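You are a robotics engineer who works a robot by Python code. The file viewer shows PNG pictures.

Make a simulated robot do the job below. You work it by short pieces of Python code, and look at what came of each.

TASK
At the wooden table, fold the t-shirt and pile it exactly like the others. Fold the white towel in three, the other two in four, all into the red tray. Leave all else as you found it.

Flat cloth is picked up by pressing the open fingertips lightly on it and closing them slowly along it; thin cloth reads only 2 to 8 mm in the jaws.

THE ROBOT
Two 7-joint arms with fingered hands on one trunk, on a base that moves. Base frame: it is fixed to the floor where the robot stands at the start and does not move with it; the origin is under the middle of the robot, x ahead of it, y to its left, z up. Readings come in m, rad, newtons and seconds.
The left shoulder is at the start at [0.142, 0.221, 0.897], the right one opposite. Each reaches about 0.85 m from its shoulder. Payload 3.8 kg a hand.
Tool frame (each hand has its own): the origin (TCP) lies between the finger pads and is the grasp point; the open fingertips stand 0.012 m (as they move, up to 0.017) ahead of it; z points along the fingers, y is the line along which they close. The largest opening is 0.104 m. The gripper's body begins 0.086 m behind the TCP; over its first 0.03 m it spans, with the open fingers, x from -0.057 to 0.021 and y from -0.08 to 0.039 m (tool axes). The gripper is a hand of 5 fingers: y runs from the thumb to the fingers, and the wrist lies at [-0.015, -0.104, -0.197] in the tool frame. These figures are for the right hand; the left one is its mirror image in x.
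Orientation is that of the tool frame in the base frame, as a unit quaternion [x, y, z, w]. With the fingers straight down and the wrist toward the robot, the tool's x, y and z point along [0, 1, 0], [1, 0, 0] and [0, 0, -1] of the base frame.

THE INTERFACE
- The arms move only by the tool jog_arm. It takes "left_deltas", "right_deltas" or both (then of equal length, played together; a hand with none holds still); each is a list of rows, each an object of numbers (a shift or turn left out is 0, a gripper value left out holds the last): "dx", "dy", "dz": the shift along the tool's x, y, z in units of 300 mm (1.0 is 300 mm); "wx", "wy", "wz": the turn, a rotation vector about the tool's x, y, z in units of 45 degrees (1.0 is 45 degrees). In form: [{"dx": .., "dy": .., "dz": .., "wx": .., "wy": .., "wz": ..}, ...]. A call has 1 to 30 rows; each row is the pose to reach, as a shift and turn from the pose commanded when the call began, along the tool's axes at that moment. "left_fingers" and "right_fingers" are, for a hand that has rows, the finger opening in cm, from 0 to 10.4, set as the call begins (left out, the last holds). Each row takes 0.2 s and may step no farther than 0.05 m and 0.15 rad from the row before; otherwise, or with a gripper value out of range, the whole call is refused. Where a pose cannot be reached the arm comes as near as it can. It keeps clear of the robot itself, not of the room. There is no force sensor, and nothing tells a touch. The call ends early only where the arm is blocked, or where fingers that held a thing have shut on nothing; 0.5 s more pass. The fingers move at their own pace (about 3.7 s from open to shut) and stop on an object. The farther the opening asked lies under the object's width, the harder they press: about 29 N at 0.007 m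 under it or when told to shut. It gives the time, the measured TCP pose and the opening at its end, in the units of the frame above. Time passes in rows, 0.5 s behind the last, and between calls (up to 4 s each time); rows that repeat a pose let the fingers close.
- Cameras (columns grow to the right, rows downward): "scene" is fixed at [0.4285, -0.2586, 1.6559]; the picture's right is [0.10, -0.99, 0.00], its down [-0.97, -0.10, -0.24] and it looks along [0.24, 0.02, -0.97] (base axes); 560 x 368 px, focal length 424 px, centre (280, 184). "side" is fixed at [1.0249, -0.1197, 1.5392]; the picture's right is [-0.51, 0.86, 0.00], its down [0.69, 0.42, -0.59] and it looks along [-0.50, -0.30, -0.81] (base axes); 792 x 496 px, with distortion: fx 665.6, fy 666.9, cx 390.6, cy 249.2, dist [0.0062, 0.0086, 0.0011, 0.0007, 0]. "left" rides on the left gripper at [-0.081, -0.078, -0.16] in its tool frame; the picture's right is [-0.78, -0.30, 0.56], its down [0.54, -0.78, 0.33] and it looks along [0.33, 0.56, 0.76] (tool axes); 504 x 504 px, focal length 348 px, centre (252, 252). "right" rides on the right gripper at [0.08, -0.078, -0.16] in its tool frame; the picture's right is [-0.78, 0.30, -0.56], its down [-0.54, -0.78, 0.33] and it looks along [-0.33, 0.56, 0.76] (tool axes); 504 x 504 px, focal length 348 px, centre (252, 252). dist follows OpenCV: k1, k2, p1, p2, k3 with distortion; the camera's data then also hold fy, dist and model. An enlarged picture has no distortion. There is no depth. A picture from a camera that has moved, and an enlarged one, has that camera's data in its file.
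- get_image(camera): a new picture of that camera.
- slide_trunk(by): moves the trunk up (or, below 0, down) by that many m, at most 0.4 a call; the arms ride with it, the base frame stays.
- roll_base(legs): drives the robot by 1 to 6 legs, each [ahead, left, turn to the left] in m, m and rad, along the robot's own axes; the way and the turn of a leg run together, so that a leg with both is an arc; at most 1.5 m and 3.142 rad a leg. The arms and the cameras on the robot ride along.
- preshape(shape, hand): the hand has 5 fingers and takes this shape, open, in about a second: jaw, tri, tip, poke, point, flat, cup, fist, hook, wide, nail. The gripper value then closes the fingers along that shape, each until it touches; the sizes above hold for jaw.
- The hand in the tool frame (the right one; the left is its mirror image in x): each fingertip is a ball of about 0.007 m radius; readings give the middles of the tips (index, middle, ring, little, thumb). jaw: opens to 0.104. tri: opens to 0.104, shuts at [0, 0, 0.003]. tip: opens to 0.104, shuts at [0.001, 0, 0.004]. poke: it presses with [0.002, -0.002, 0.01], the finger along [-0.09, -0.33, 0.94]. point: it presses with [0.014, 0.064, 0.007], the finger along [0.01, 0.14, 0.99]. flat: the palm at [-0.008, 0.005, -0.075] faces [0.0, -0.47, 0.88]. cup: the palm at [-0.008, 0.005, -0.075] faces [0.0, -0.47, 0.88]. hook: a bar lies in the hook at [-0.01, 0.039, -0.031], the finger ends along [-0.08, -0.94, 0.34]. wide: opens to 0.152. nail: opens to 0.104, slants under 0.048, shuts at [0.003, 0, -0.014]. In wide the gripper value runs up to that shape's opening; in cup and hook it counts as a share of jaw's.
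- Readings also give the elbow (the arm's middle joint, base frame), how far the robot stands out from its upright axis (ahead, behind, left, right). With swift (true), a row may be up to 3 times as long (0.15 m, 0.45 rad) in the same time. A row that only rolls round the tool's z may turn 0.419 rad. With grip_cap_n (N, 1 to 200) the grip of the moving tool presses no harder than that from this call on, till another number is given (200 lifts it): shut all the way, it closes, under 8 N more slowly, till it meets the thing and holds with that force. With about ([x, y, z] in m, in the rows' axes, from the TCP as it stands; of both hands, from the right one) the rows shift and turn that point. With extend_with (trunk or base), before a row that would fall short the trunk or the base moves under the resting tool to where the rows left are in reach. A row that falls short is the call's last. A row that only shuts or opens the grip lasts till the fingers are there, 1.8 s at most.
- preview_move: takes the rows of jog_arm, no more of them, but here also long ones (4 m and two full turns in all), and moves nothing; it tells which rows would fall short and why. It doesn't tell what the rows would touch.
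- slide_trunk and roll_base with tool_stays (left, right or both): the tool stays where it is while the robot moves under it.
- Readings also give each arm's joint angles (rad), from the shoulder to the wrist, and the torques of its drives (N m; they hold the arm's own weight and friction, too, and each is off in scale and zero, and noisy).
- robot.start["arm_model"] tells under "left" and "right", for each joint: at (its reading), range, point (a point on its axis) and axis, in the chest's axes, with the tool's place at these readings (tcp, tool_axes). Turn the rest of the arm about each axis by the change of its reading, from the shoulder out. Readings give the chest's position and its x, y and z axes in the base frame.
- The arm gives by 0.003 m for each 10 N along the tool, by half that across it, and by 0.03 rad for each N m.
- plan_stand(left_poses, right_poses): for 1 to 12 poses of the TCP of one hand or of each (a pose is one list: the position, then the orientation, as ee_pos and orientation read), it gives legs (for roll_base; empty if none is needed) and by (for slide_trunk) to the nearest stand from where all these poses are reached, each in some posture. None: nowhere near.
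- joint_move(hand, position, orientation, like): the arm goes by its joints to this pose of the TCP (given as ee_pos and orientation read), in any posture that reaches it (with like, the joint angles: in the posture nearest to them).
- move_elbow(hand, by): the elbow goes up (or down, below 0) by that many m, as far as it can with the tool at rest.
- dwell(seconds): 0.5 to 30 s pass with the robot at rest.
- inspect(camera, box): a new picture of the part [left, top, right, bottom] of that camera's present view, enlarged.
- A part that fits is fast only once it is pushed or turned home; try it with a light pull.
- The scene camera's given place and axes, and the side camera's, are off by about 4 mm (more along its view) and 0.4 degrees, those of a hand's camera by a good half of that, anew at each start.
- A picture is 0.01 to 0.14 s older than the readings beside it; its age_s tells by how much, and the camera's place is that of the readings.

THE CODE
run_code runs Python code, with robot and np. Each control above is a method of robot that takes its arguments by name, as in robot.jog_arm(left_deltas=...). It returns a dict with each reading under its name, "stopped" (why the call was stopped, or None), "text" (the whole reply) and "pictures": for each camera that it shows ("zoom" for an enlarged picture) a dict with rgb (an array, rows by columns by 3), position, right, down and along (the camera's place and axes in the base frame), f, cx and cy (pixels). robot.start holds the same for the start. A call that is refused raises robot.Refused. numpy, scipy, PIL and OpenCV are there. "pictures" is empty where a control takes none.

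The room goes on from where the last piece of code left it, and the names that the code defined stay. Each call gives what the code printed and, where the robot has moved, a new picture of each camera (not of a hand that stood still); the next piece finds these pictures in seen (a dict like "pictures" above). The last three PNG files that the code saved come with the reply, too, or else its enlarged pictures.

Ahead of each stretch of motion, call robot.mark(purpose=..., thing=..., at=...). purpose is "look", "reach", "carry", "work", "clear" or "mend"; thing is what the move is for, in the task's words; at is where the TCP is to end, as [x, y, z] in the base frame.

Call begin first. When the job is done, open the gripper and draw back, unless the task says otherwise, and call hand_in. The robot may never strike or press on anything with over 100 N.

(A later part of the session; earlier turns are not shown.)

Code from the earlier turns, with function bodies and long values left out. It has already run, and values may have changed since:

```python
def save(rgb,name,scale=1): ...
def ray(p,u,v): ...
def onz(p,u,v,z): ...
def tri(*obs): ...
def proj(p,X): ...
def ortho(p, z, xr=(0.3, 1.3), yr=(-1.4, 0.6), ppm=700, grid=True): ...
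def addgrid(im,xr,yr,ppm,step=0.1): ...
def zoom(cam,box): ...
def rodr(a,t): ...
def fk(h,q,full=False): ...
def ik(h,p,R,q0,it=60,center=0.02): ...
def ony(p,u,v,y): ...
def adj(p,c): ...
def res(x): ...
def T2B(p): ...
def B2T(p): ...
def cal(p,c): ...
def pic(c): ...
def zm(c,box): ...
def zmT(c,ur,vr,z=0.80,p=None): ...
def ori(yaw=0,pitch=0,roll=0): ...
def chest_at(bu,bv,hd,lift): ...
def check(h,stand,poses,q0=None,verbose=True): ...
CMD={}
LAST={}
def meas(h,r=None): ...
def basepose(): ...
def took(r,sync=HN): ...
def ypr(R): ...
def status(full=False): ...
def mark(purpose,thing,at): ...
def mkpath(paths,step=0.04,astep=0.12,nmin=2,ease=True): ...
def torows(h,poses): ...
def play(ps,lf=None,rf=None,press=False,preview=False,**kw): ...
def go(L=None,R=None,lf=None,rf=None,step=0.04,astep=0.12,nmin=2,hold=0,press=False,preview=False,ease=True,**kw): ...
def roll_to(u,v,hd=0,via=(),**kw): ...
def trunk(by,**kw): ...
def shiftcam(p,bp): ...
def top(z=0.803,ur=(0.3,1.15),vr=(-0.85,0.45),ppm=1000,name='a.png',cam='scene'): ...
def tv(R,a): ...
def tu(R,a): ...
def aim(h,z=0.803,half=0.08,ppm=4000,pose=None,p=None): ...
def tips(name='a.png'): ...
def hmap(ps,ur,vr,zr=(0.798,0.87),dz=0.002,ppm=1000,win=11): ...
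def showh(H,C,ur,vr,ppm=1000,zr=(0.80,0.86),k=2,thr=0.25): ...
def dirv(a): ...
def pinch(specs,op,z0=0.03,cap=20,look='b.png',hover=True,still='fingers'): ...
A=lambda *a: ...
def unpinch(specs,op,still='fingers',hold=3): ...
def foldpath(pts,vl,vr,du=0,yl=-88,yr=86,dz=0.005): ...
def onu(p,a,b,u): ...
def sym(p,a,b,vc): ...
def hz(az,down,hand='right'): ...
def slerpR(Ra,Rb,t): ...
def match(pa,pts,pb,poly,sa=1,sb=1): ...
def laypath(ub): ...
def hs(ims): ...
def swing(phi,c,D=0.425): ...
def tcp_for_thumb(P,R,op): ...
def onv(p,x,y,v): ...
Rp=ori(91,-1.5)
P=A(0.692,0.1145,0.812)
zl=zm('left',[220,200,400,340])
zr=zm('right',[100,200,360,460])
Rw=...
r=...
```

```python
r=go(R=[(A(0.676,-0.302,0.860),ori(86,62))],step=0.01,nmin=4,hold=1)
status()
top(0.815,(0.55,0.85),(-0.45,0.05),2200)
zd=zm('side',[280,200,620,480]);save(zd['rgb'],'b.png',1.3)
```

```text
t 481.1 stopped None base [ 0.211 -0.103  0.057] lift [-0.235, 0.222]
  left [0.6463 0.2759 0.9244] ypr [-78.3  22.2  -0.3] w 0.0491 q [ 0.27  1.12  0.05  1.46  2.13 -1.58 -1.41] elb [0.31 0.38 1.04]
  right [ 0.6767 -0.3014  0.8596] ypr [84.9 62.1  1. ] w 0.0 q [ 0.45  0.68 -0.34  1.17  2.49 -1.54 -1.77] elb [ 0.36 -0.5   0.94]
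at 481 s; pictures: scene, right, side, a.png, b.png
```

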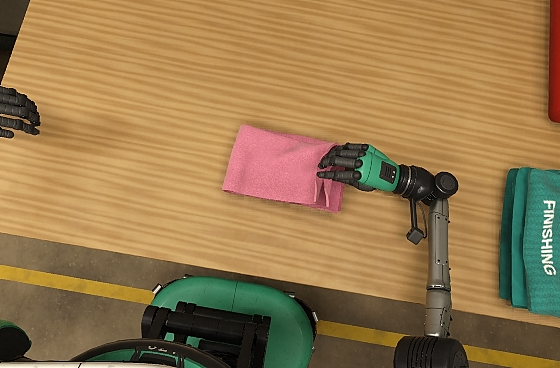

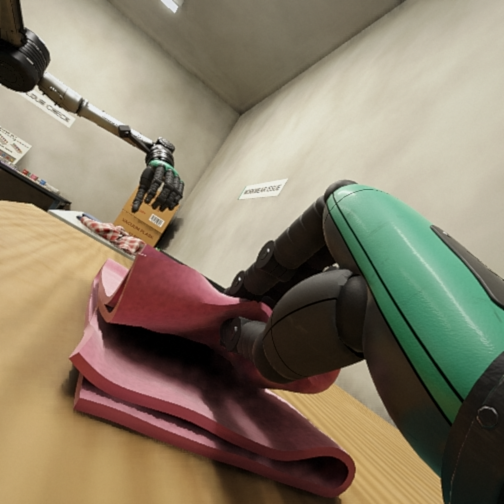

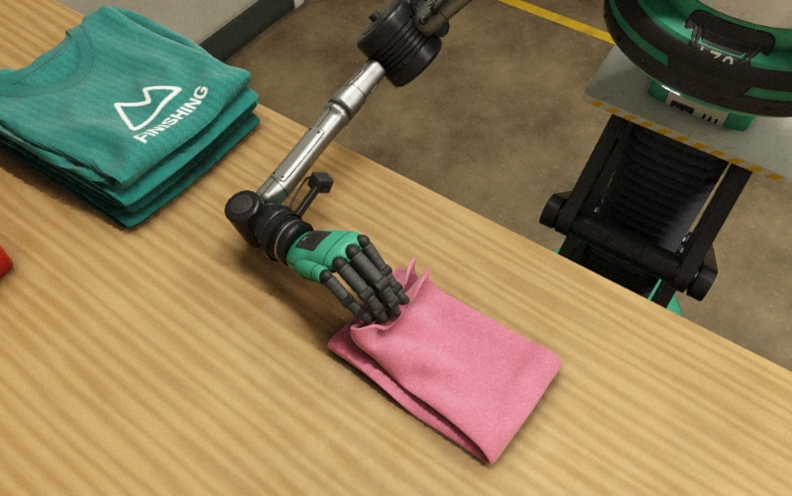

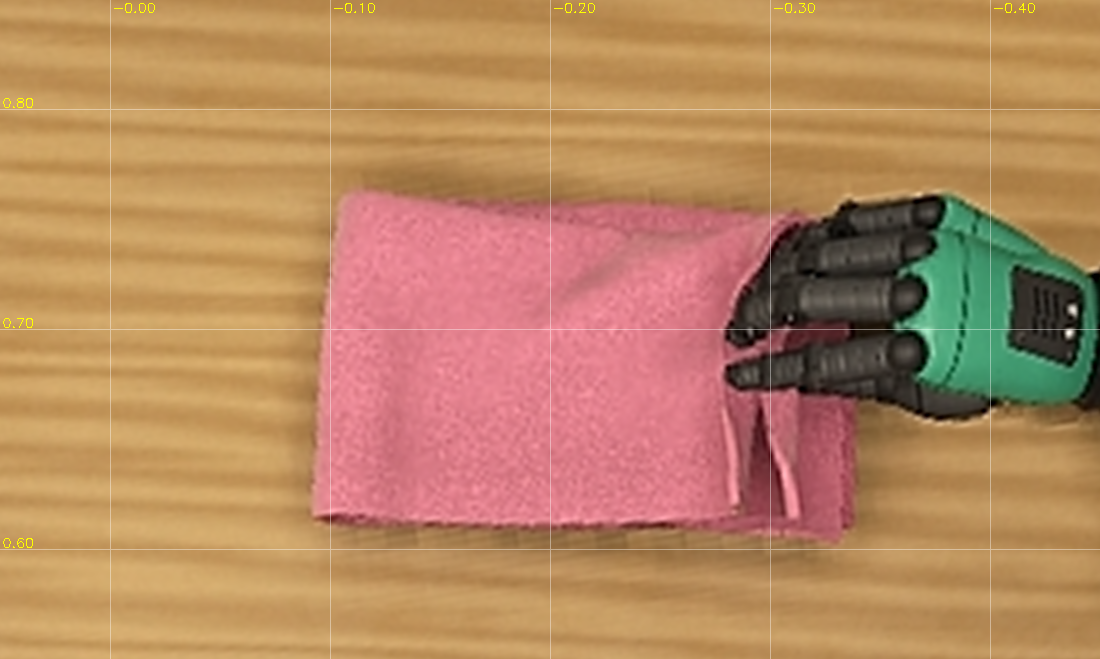

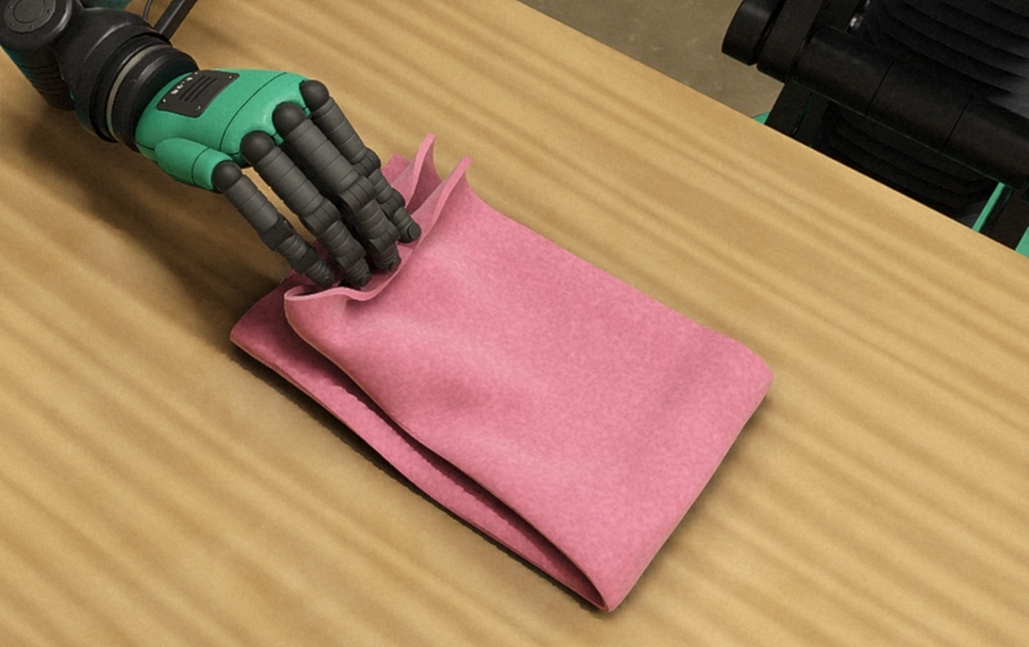

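```python
Rr=ori(86,62)
r=go(R=[(A(0.676,-0.309,0.857),Rr)],nmin=2)
mark('clear','pink towel',A(0.676,-0.36,0.868))
r=go(R=[(A(0.674,-0.355,0.866),Rr)],rf=3.5,nmin=8,ease=False,hold=1)
status()
top(0.815,(0.55,0.85),(-0.45,0.05),2200)
zd=zm('side',[280,200,620,480]);save(zd['rgb'],'b.png',1.3)
```

```text
t 484.1 stopped None base [ 0.211 -0.103  0.057] lift [-0.235, 0.222]
  left [0.6462 0.2758 0.9244] ypr [-78.3  22.2  -0.3] w 0.0491 q [ 0.27  1.12  0.05  1.46  2.13 -1.58 -1.41] elb [0.31 0.38 1.04]
  right [ 0.6745 -0.3553  0.8655] ypr [86.7 61.7 -0.6] w 0.0367 q [ 0.5   0.73 -0.3   1.05  2.5  -1.68 -1.78] elb [ 0.36 -0.51  0.96]
at 484 s; pictures: scene, right, side, a.png, b.png
```

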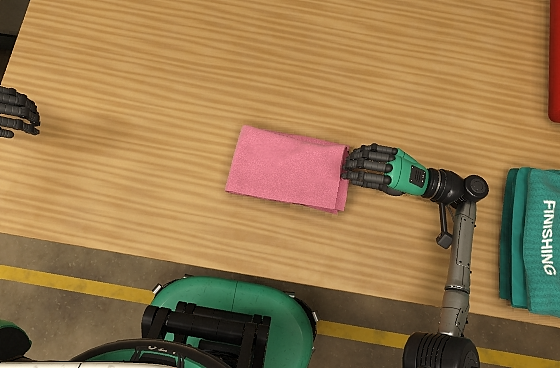

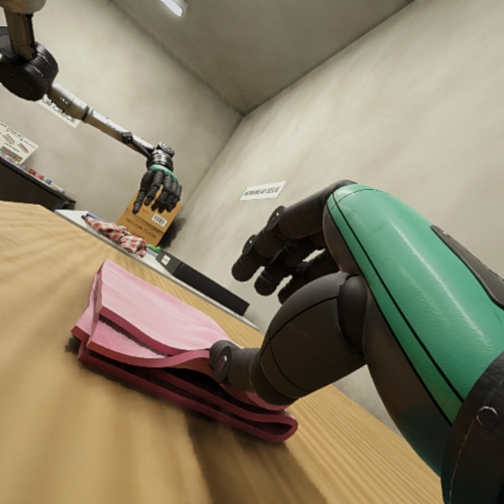

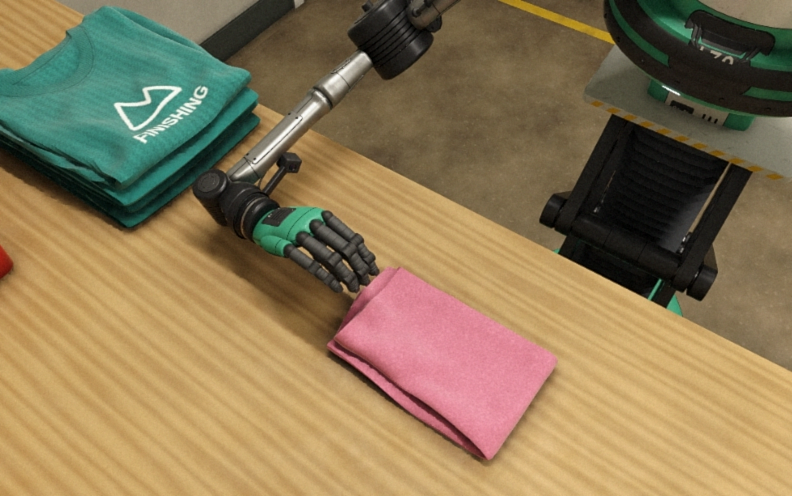

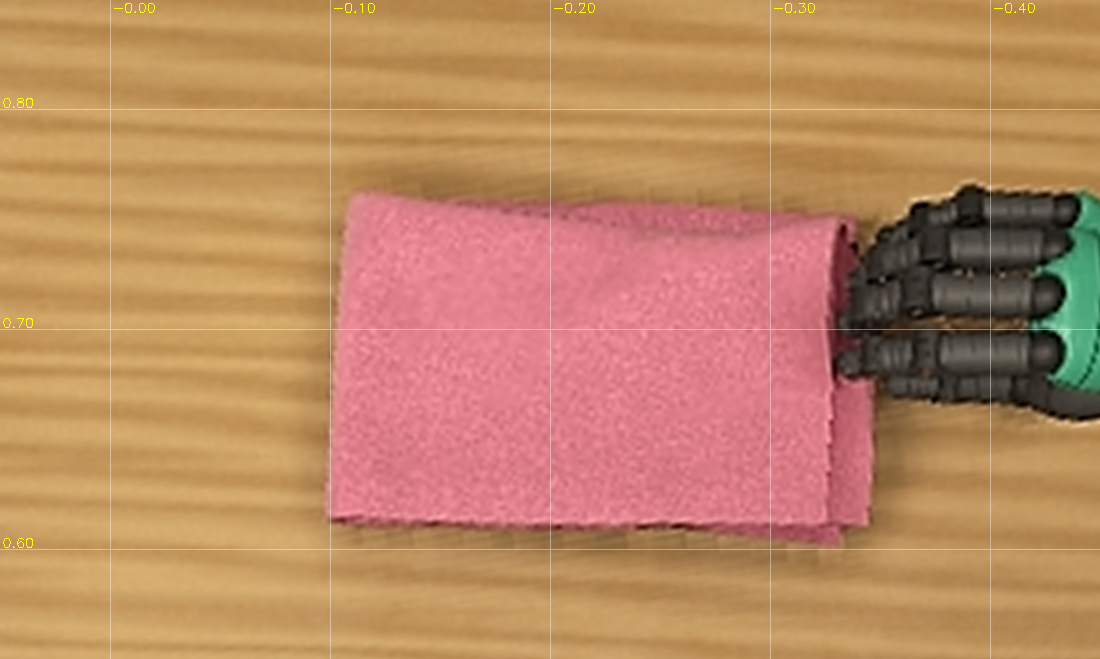

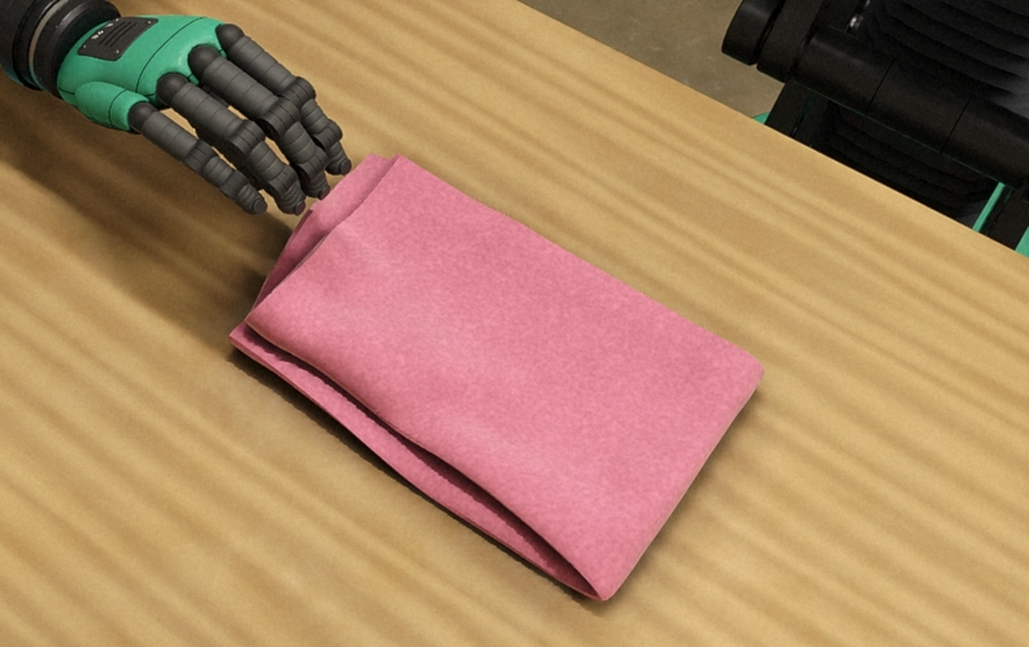

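```python
RL=tv(ori(-92,7),-3);RR=tv(ori(89,7),-3)
PL=A(0.674,-0.1235,0.818);PR=A(0.669,-0.326,0.8135)
Lw=[(A(0.652,0.20,0.925),ori(-81,19)),(A(0.665,0.0,0.91),ori(-87,12)),(PL+A(0,0,0.045),RL)]
Rw=[(A(0.673,-0.378,0.874),ori(86,58)),(A(0.671,-0.355,0.885),ori(88,30)),(PR+A(0,0,0.045),RR)]
r=go(L=Lw,R=Rw,astep=0.12,preview=True)
if 'every row' in r['text']:
    mark('reach','pink towel, both ends',PR)
    r=go(L=Lw,R=Rw,astep=0.12,lf=5.0,rf=5.0)
    status()
    save(hs([aim('left',0.812,0.1,3200),aim('right',0.812,0.1,3200)]),'a.png')
```

```text
preview 12 rows: every row is in reach
left fingertips at the last pose, as now bent (base frame): [[0.659, -0.19, 0.861], [0.676, -0.192, 0.862], [0.691, -0.192, 0.867], [0.707, -0.194, 0.88], [0.671, -0.126, 0.855]]
right fingertips at the last pose, as now bent (base frame): [[0.647, -0.334, 0.858], [0.664, -0.336, 0.859], [0.679, -0.337, 0.864], [0.695, -0.338, 0.878], [0.649, -0.385, 0.853]]
t 486.9 stopped None base [ 0.211 -0.103  0.057] lift [-0.235, 0.222]
  left [ 0.6753 -0.1243  0.8622] ypr [-92.    6.7   2.8] w 0.0491 q [ 0.84  0.44 -0.79  1.7   1.31 -1.3  -0.78] elb [0.45 0.22 0.96]
  right [ 0.6693 -0.3262  0.8587] ypr [89.   7.2 -2.9] w 0.0489 q [ 0.65  1.02 -0.58  1.73  1.79 -1.3  -1.21] elb [ 0.36 -0.57  1.03]
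at 487 s; pictures: scene, right, left, side, a.png
```

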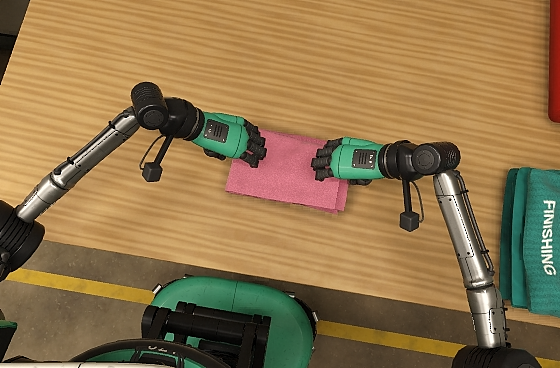

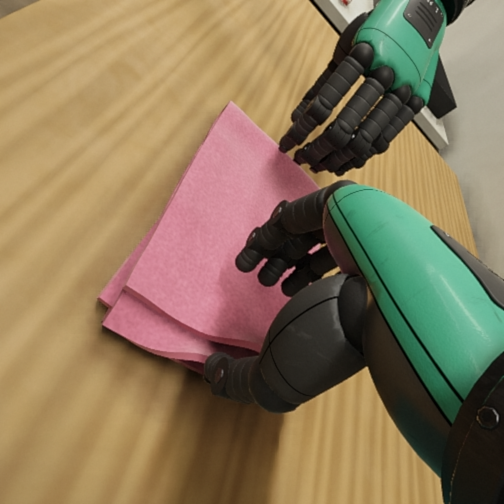

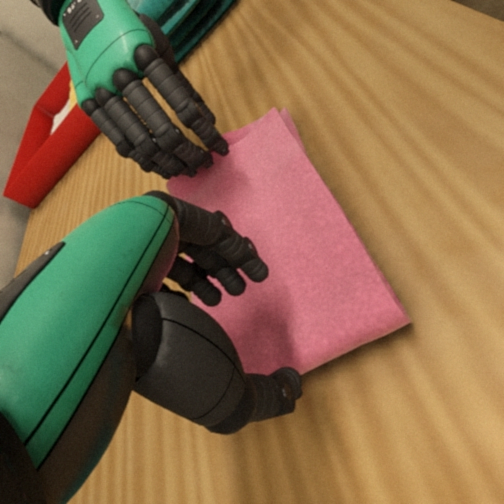

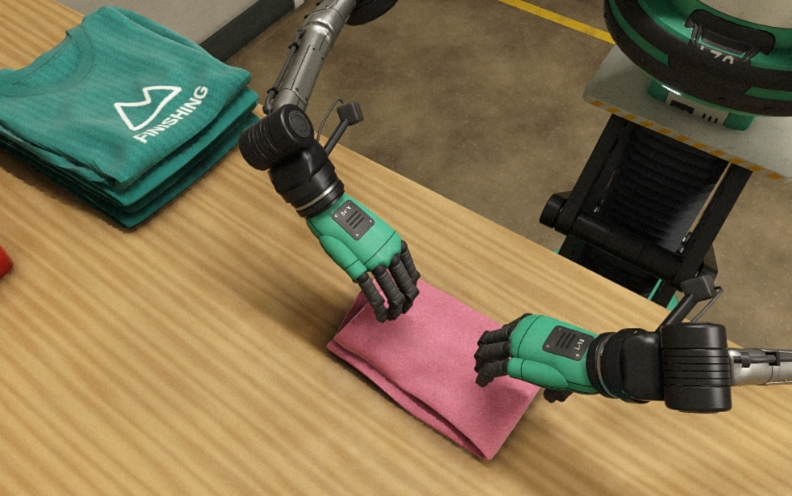

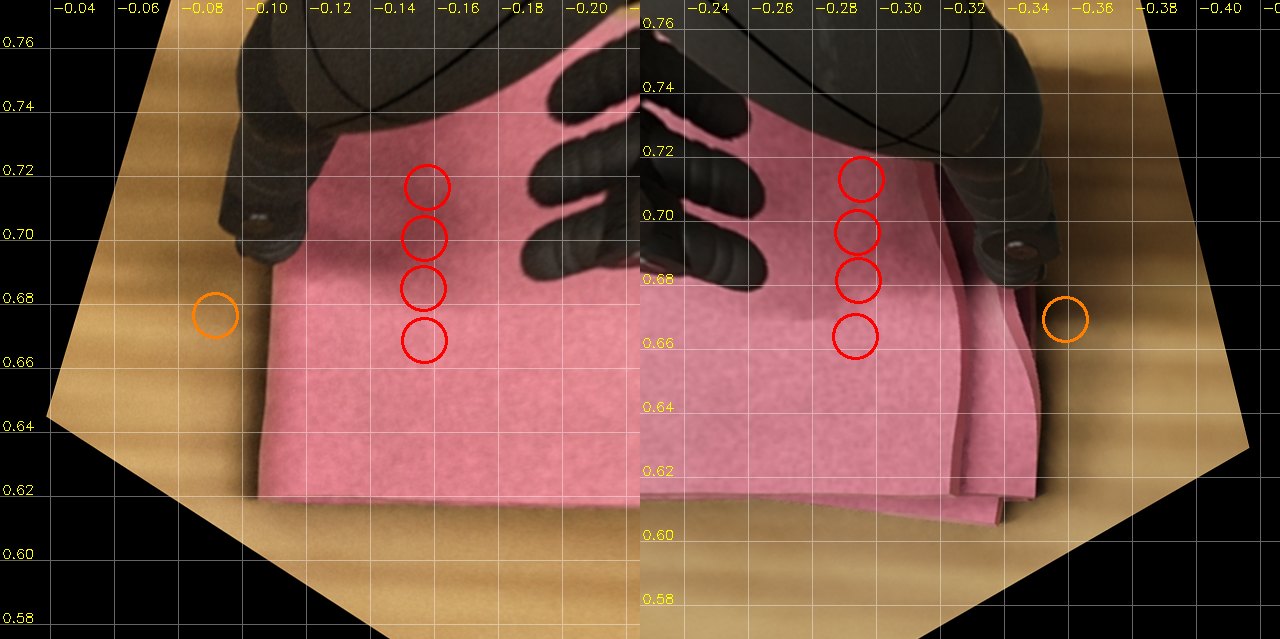

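```python
PL=A(0.675,-0.1265,0.818);PR=A(0.670,-0.3275,0.8135)
pinch({'left':(PL,RL),'right':(PR,RR)},4.9,hover=False,look=None)
status()
pl_=CMD['left'][0].copy();pr_=CMD['right'][0].copy()
mark('carry','pink towel',A(0.962,-1.12,0.87))
r=go(L=[(pl_+A(0,0.002,0.06),tv(ori(-92,7),-7))],R=[(pr_+A(0,-0.002,0.062),tv(ori(89,7),-7))],step=0.02)
zd=zm('side',[280,200,620,480]);save(zd['rgb'],'b.png',1.3)
status()
```

```text
off left [-0.0004  0.0001  0.0047] 0.022
  off right [-0.0005  0.0017  0.0059] 0.01
  off left [-0.0014 -0.0013  0.0073] 0.024
  off right [-0.0003  0.001   0.0083] 0.011
left w 0.0105 tips y [0.0093, 0.0092, 0.0054, 0.0049, -0.0182]
right w 0.0128 tips y [0.0123, 0.0122, 0.0062, 0.0047, -0.0222]
t 490.6 stopped None base [ 0.211 -0.103  0.057] lift [-0.235, 0.222]
  left [ 0.6727 -0.1498  0.8253] ypr [-92.7   7.8   4. ] w 0.0105 q [ 0.8   0.38 -0.84  1.62  1.26 -1.22 -0.85] elb [0.45 0.2  0.95]
  right [ 0.6699 -0.3045  0.8218] ypr [89.5  7.3 -3.6] w 0.0128 q [ 0.64  0.96 -0.64  1.69  1.74 -1.23 -1.24] elb [ 0.37 -0.55  1.01]
t 492.1 stopped None base [ 0.211 -0.103  0.057] lift [-0.235, 0.222]
  left [ 0.6731 -0.147   0.8777] ypr [-93.5   7.2   7.3] w 0.0004 q [ 0.85  0.41 -0.81  1.75  1.24 -1.28 -0.76] elb [0.46 0.21 0.96]
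  right [ 0.6692 -0.3056  0.876 ] ypr [90.3  7.1 -7.1] w 0.0063 q [ 0.66  1.03 -0.58  1.82  1.76 -1.24 -1.17] elb [ 0.36 -0.57  1.03]
at 492 s; pictures: scene, right, left, side, b.png
```

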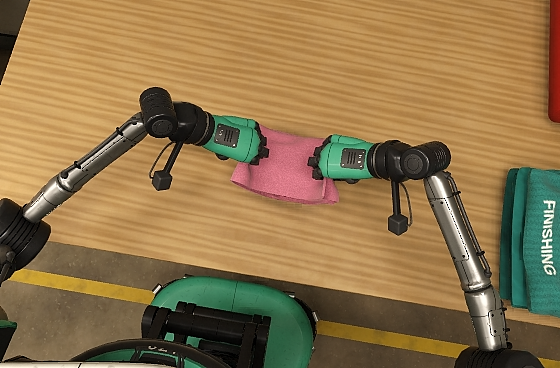

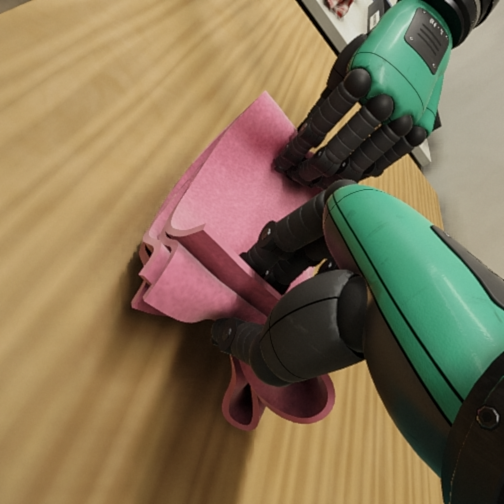

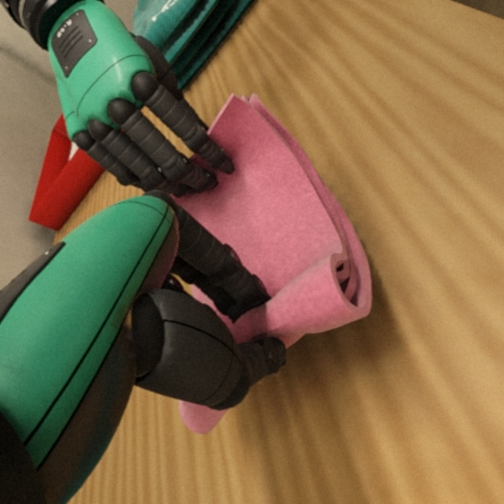

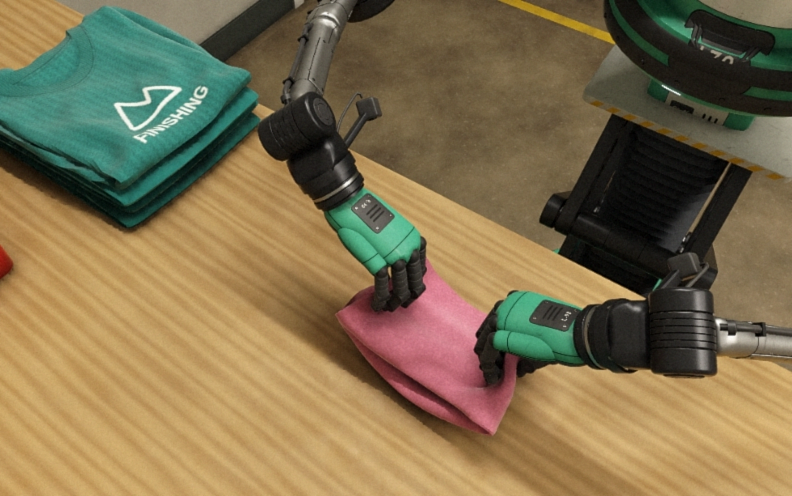

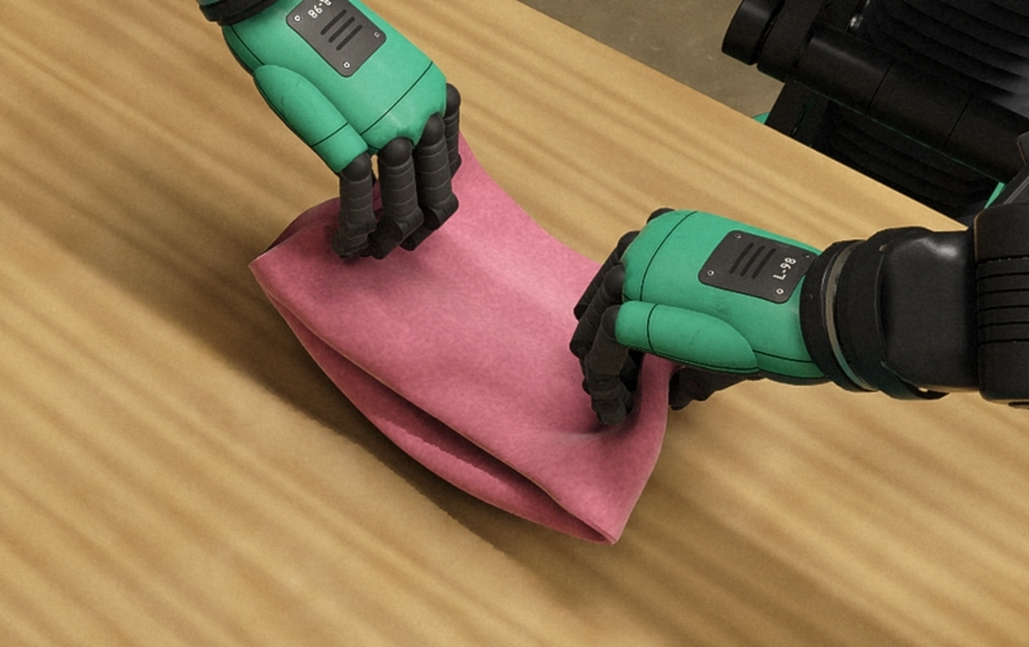

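```python
Lw=[(A(0.675,-0.146,1.02),tv(ori(-90,7),-18))];Rw=[(A(0.675,-0.3065,1.02),tv(ori(90,7),-18))]
r=go(L=Lw,R=Rw,step=0.03,preview=True)
for st in ((0.275,-0.92,0,0.235),(0.275,-0.92,0,0.20)):
    print(st)
    check('left',st,[(A(0.74,-0.963,1.02),tv(ori(-90,7),-18)),(A(0.95,-0.963,0.99),tv(ori(-90,7),-22)),(A(0.962,-0.963,0.865),tv(ori(-90,7),-15)),(A(0.962,-0.94,0.865),tv(ori(-90,7),-15))],q0=LAST['left_joint angles'])
    check('right',st,[(A(0.74,-1.123,1.02),tv(ori(90,7),-18)),(A(0.95,-1.123,0.99),tv(ori(90,7),-22)),(A(0.962,-1.123,0.865),tv(ori(90,7),-15)),(A(0.962,-1.146,0.865),tv(ori(90,7),-15))],q0=LAST['right_joint angles'])
if 'every row' in r['text']:
    r=go(L=Lw,R=Rw,step=0.03)
    r=roll_to(0.275,-0.93,0)
    status()
```

```text
preview 7 rows: every row is in reach
left fingertips at the last pose, as now bent (base frame): [[0.665, -0.189, 1.015], [0.678, -0.187, 1.02], [0.693, -0.184, 1.029], [0.703, -0.183, 1.045], [0.671, -0.165, 1.016]]
right fingertips at the last pose, as now bent (base frame): [[0.652, -0.331, 1.015], [0.671, -0.331, 1.02], [0.684, -0.338, 1.029], [0.695, -0.341, 1.045], [0.655, -0.356, 1.014]]
(0.275, -0.92, 0, 0.235)
left [ 0.74 -0.96  1.02] err 0.000 0.00 q [ 1.18  0.5  -0.88  1.93  1.31 -1.28 -0.51] margin 0.58 j4 elbow [ 0.56 -0.58  1.04]
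left [ 0.95 -0.96  0.99] err 0.000 0.00 q [ 1.44  0.12 -0.92  0.84  1.47 -1.15 -1.23] margin 0.52 j2 elbow [ 0.61 -0.69  1.1 ]
left [ 0.96 -0.96  0.86] err 0.008 0.02 q [ 1.45 -0.14 -0.97  0.19  1.67 -1.07 -1.63] margin 0.16 j4 elbow [ 0.6  -0.76  1.11]
left [ 0.96 -0.94  0.86] err 0.004 0.01 q [ 1.45 -0.1  -0.95  0.19  1.67 -1.1  -1.66] margin 0.16 j4 elbow [ 0.6  -0.75  1.11]
right [ 0.74 -1.12  1.02] err 0.000 0.00 q [ 0.85  1.13 -0.46  1.96  1.85 -1.31 -1.06] margin 0.55 j4 elbow [ 0.43 -1.4   1.07]
right [ 0.95 -1.12  0.99] err 0.000 0.00 q [ 1.37  0.55 -0.79  0.89  1.67 -1.39 -1.55] margin 0.62 j6 elbow [ 0.57 -1.27  1.1 ]
right [ 0.96 -1.12  0.86] err 0.004 0.01 q [ 1.43  0.24 -0.76  0.19  1.6  -1.37 -1.92] margin 0.16 j4 elbow [ 0.6  -1.19  1.11]
right [ 0.96 -1.15  0.86] err 0.007 0.02 q [ 1.43  0.28 -0.7   0.19  1.56 -1.4  -1.95] margin 0.16 j4 elbow [ 0.6  -1.2   1.11]
(0.275, -0.92, 0, 0.2)
left [ 0.74 -0.96  1.02] err 0.000 0.00 q [ 1.35  0.52 -0.89  1.97  1.38 -1.31 -0.42] margin 0.55 j4 elbow [ 0.59 -0.57  1.03]
left [ 0.95 -0.96  0.99] err 0.000 0.00 q [ 1.54  0.18 -0.94  0.97  1.49 -1.19 -1.11] margin 0.58 j2 elbow [ 0.63 -0.67  1.07]
left [ 0.96 -0.96  0.86] err 0.000 0.00 q [ 1.46  0.02 -0.98  0.57  1.58 -1.12 -1.38] margin 0.42 j2 elbow [ 0.62 -0.72  1.05]
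left [ 0.96 -0.94  0.86] err 0.000 0.00 q [ 1.44  0.09 -0.97  0.64  1.58 -1.14 -1.37] margin 0.49 j2 elbow [ 0.62 -0.7   1.04]
right [ 0.74 -1.12  1.02] err 0.000 0.00 q [ 0.99  1.16 -0.43  2.    1.91 -1.36 -0.98] margin 0.51 j4 elbow [ 0.45 -1.4   1.05]
right [ 0.95 -1.12  0.99] err 0.000 0.00 q [ 1.47  0.62 -0.82  1.01  1.72 -1.41 -1.45] margin 0.60 j6 elbow [ 0.58 -1.29  1.07]
right [ 0.96 -1.12  0.86] err 0.000 0.00 q [ 1.4   0.45 -0.85  0.65  1.7  -1.38 -1.66] margin 0.62 j4 elbow [ 0.6  -1.25  1.04]
right [ 0.96 -1.15  0.86] err 0.000 0.00 q [ 1.42  0.46 -0.84  0.58  1.71 -1.42 -1.72] margin 0.55 j4 elbow [ 0.6  -1.25  1.05]
t 499.4 stopped None base [ 0.273 -0.934 -0.057] lift [-0.235, 0.221]
  left [ 0.7385 -0.9729  1.0202] ypr [-92.    6.3  18.2] w 0.0002 q [ 1.06  0.4  -0.73  1.94  1.2  -1.42 -0.55] elb [ 0.56 -0.61  1.01]
  right [ 0.7398 -1.1327  1.0192] ypr [ 92.4   6.7 -18.1] w 0.0063 q [ 0.84  1.12 -0.44  1.97  1.84 -1.32 -1.04] elb [ 0.43 -1.41  1.07]
at 499 s; pictures: scene, right, left, side
```

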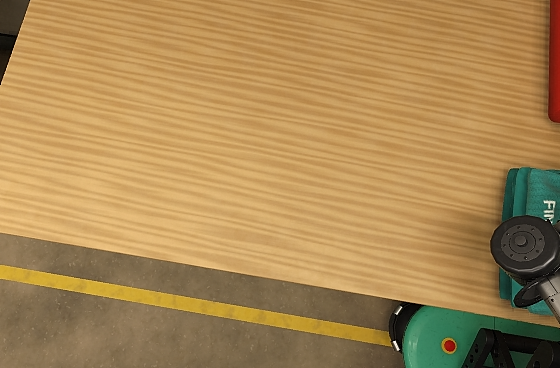

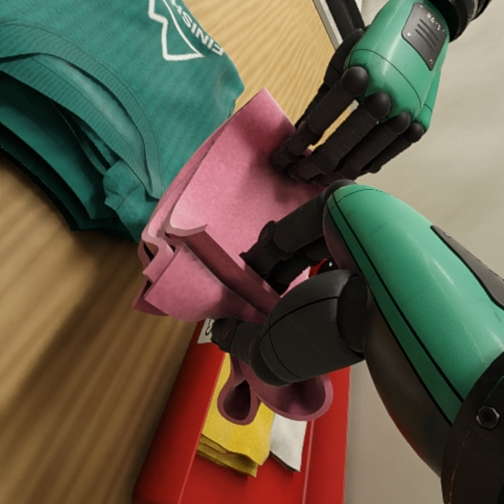

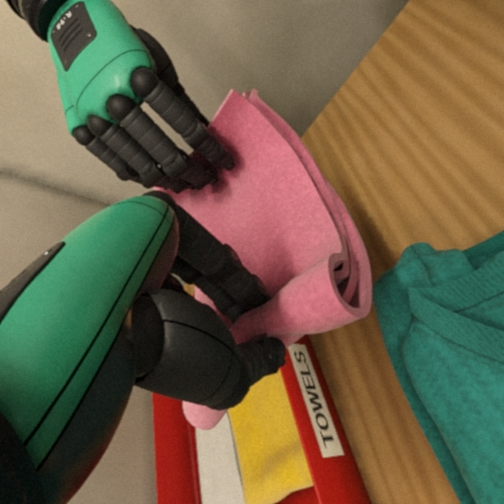

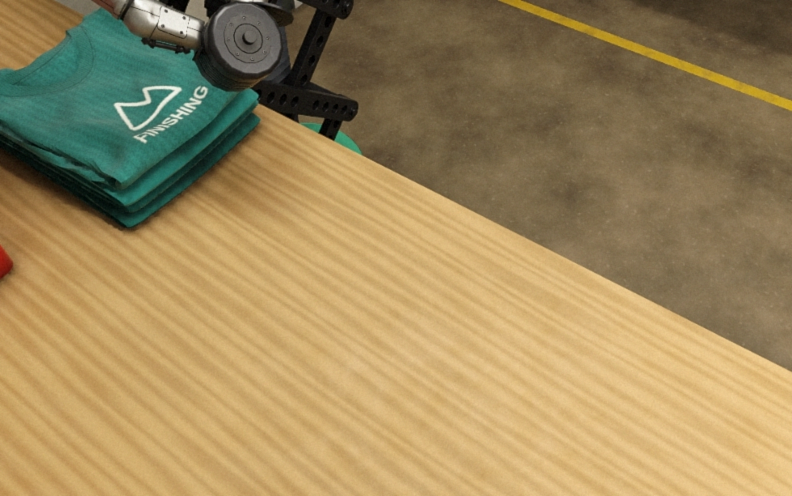

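```python
Lw=[(A(0.955,-0.962,0.99),tv(ori(-90,7),-20))];Rw=[(A(0.955,-1.1225,0.99),tv(ori(90,7),-20))]
r=go(L=Lw,R=Rw,step=0.03,preview=True)
if 'every row' in r['text']:
    mark('carry','pink towel',A(0.962,-1.1225,0.87))
    r=go(L=Lw,R=Rw,step=0.03)
    r=trunk(-0.04)
    status()
    save(hs([aim('left',0.825,0.16,2000),aim('right',0.825,0.16,2000)]),'a.png')
    save(hs([aim('left',0.87,0.16,2000),aim('right',0.87,0.16,2000)]),'b.png')
```

```text
preview 9 rows: every row is in reach
left fingertips at the last pose, as now bent (base frame): [[0.902, -1.018, 0.985], [0.915, -1.018, 0.99], [0.93, -1.013, 1.0], [0.939, -1.012, 1.016], [0.908, -0.994, 0.986]]
right fingertips at the last pose, as now bent (base frame): [[0.889, -1.158, 0.986], [0.908, -1.158, 0.991], [0.921, -1.165, 1.001], [0.931, -1.168, 1.017], [0.892, -1.183, 0.985]]
t 502.9 stopped None base [ 0.273 -0.934  0.057] lift [-0.195, 0.261]
  left [ 0.9543 -0.9616  0.952 ] ypr [-92.6   6.5  20.3] w 0.0002 q [ 1.34 -0.01 -0.46  0.9   1.04 -1.39 -1.25] elb [ 0.61 -0.73  1.02]
  right [ 0.9547 -1.1212  0.9518] ypr [ 92.6   6.5 -20.2] w 0.0063 q [ 1.3   0.37 -0.34  0.95  1.26 -1.6  -1.49] elb [ 0.6  -1.25  1.02]
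at 503 s; pictures: scene, right, left, side, a.png, b.png
```

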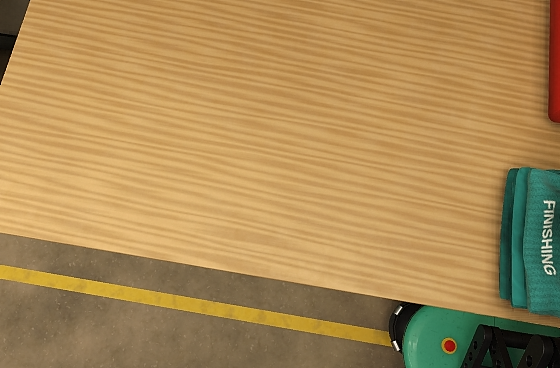

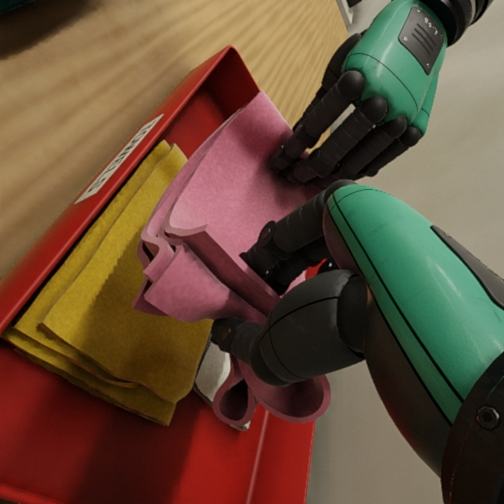

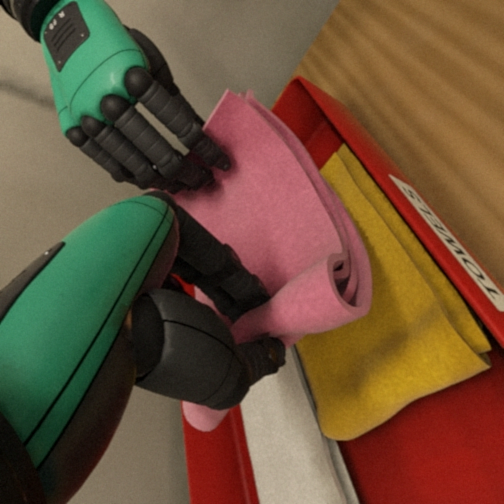

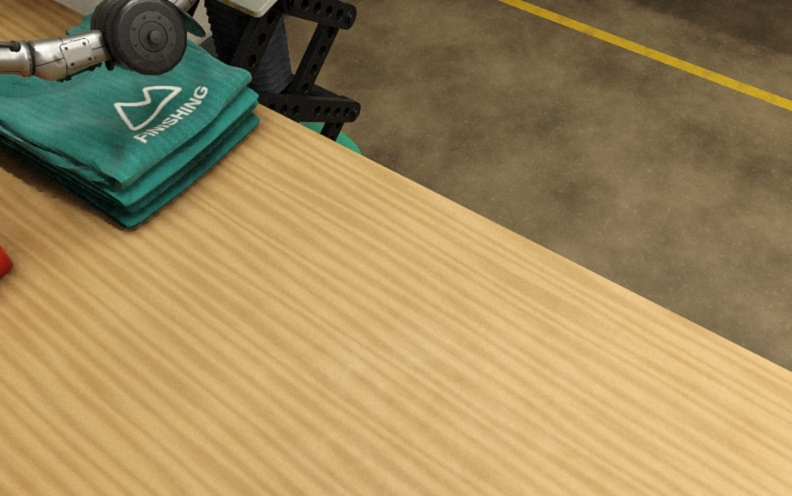

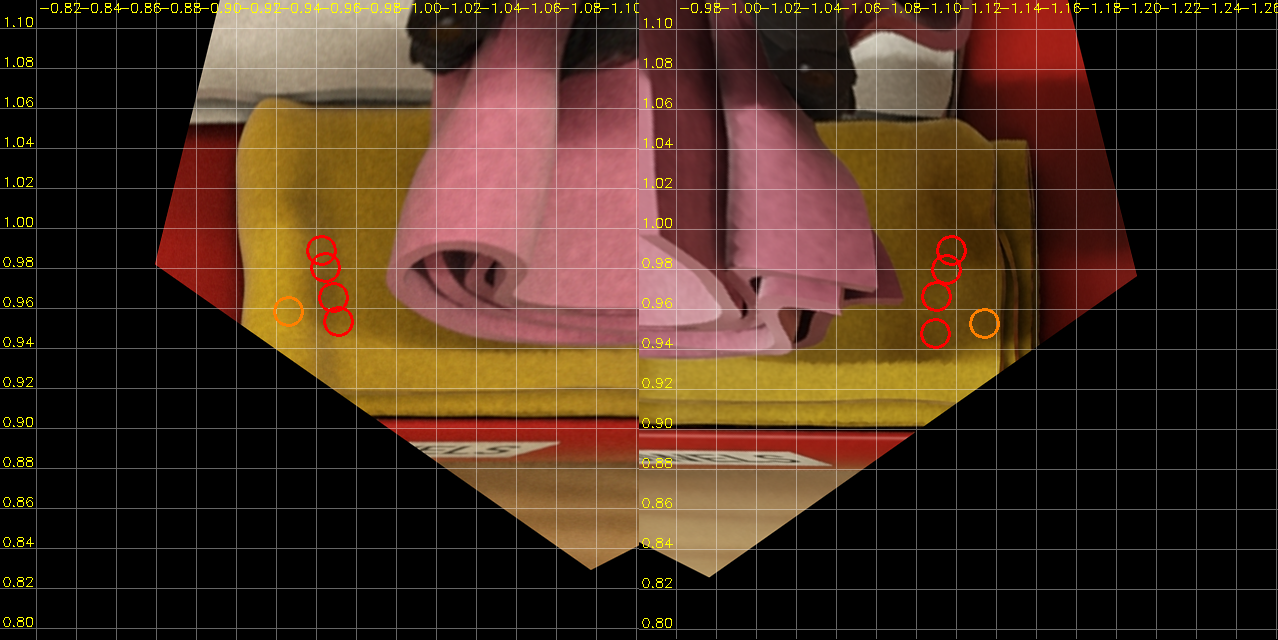

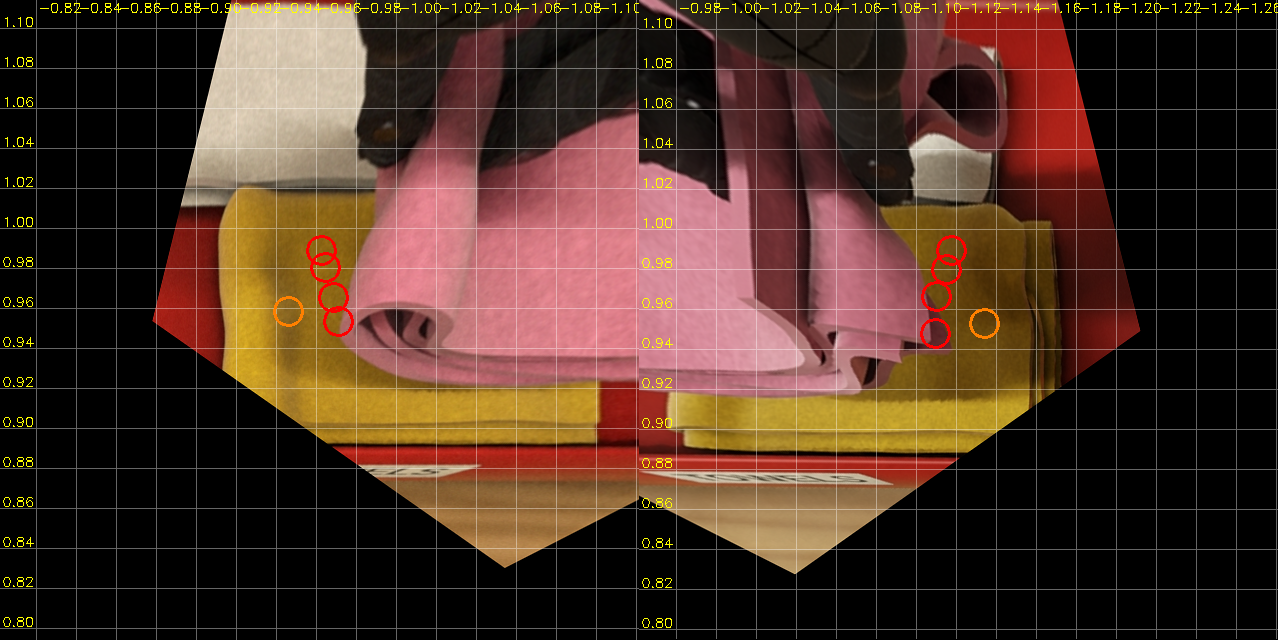

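```python
for tl in (-11,-14,-17):
    RL=tv(ori(-90,7),tl);RR=tv(ori(90,7),tl)
    Lw=[(A(0.968,-0.961,0.91),tv(ori(-90,7),(tl-20)/2)),(A(0.966,-0.960,0.866),RL)];Rw=[(A(0.966,-1.1235,0.91),tv(ori(90,7),(tl-20)/2)),(A(0.964,-1.124,0.864),RR)]
    r=go(L=Lw+[(A(0.966,-0.938,0.866),RL)],R=Rw+[(A(0.964,-1.145,0.864),RR)],step=0.02,preview=True)
    if 'every row' in r['text']: break
print(tl)
if 'every row' in r['text']:
    r=go(L=Lw,R=Rw,step=0.02)
    status()
```

```text
preview 7 rows: left hand would fall short: row 5 (row 5: the arm is stretched; short by 0.005 m and 0.017 rad; another posture of the arm reaches the last pose; with extend_with the robot looks for a place from which the rows are in reach)
left fingertips at the last pose, as now bent (base frame): [[0.915, -0.995, 0.86], [0.928, -0.994, 0.862], [0.944, -0.99, 0.869], [0.955, -0.989, 0.884], [0.92, -0.971, 0.859]]
right fingertips at the last pose, as now bent (base frame): [[0.897, -1.182, 0.859], [0.915, -1.183, 0.861], [0.93, -1.19, 0.869], [0.942, -1.193, 0.883], [0.9, -1.208, 0.858]]
preview 7 rows: every row is in reach
left fingertips at the last pose, as now bent (base frame): [[0.915, -0.995, 0.86], [0.928, -0.994, 0.862], [0.943, -0.99, 0.871], [0.954, -0.989, 0.886], [0.92, -0.972, 0.86]]
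right fingertips at the last pose, as now bent (base frame): [[0.897, -1.182, 0.858], [0.916, -1.183, 0.862], [0.93, -1.19, 0.87], [0.941, -1.193, 0.885], [0.9, -1.208, 0.857]]
-14
t 504.9 stopped None base [ 0.273 -0.934  0.057] lift [-0.195, 0.261]
  left [ 0.9663 -0.962   0.8657] ypr [-91.9   7.4  14.2] w 0.0002 q [ 1.44 -0.04 -0.72  0.47  1.37 -1.21 -1.45] elb [ 0.62 -0.74  1.05]
  right [ 0.9645 -1.1228  0.8634] ypr [ 91.9   7.2 -14.1] w 0.0063 q [ 1.34  0.29 -0.37  0.59  1.24 -1.52 -1.68] elb [ 0.61 -1.23  1.03]
at 505 s; pictures: scene, right, left, side
```

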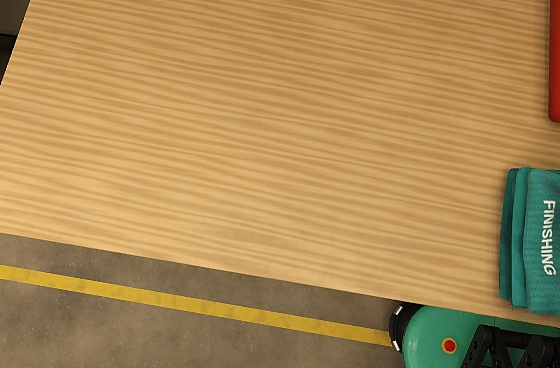

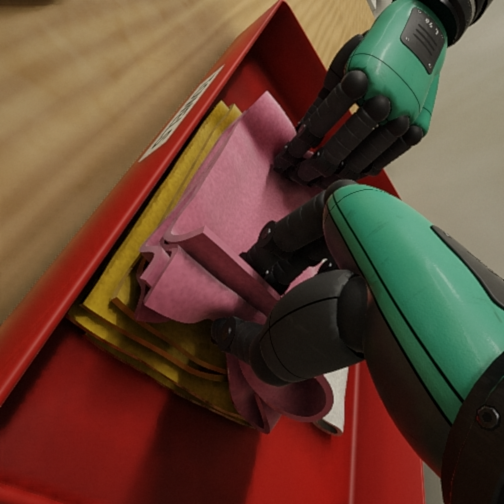

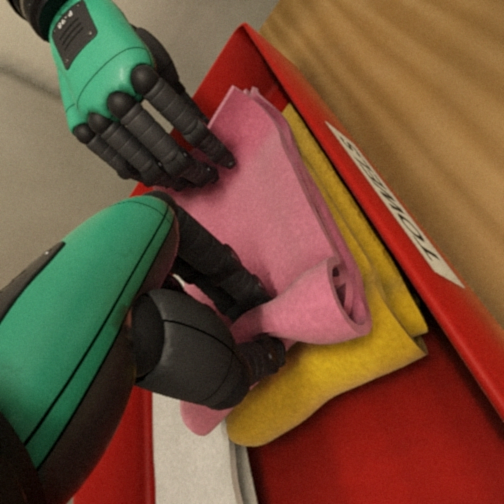

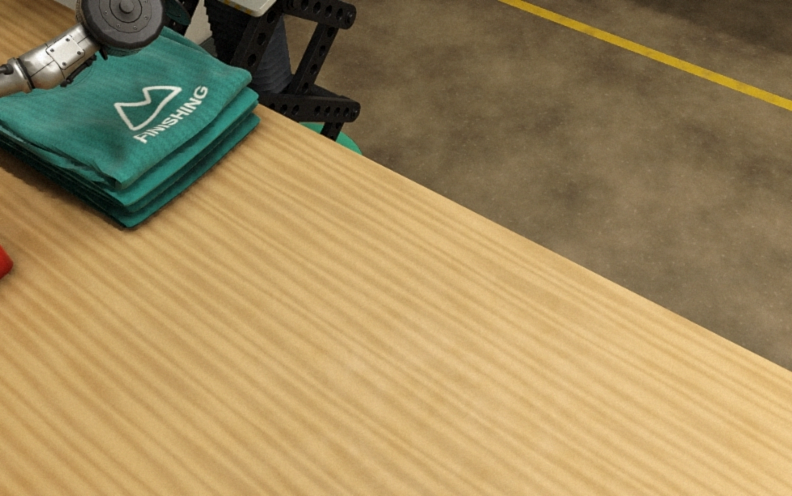

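```python
mark('clear','pink towel',A(0.964,-1.147,0.868))
r=go(L=[(A(0.966,-0.935,0.869),RL)],R=[(A(0.964,-1.147,0.867),RR)],lf=5.0,rf=4.6,nmin=8,ease=False,hold=1)
status()
```

```text
t 506.8 stopped None base [ 0.273 -0.934  0.057] lift [-0.195, 0.261]
  left [ 0.9658 -0.9329  0.8672] ypr [-91.4   6.3  13.6] w 0.0504 q [ 1.42  0.03 -0.72  0.56  1.36 -1.25 -1.42] elb [ 0.62 -0.72  1.04]
  right [ 0.9638 -1.149   0.8665] ypr [ 91.4   6.7 -14.2] w 0.0475 q [ 1.36  0.32 -0.36  0.55  1.24 -1.54 -1.71] elb [ 0.61 -1.23  1.03]
at 507 s; pictures: scene, right, left, side
```

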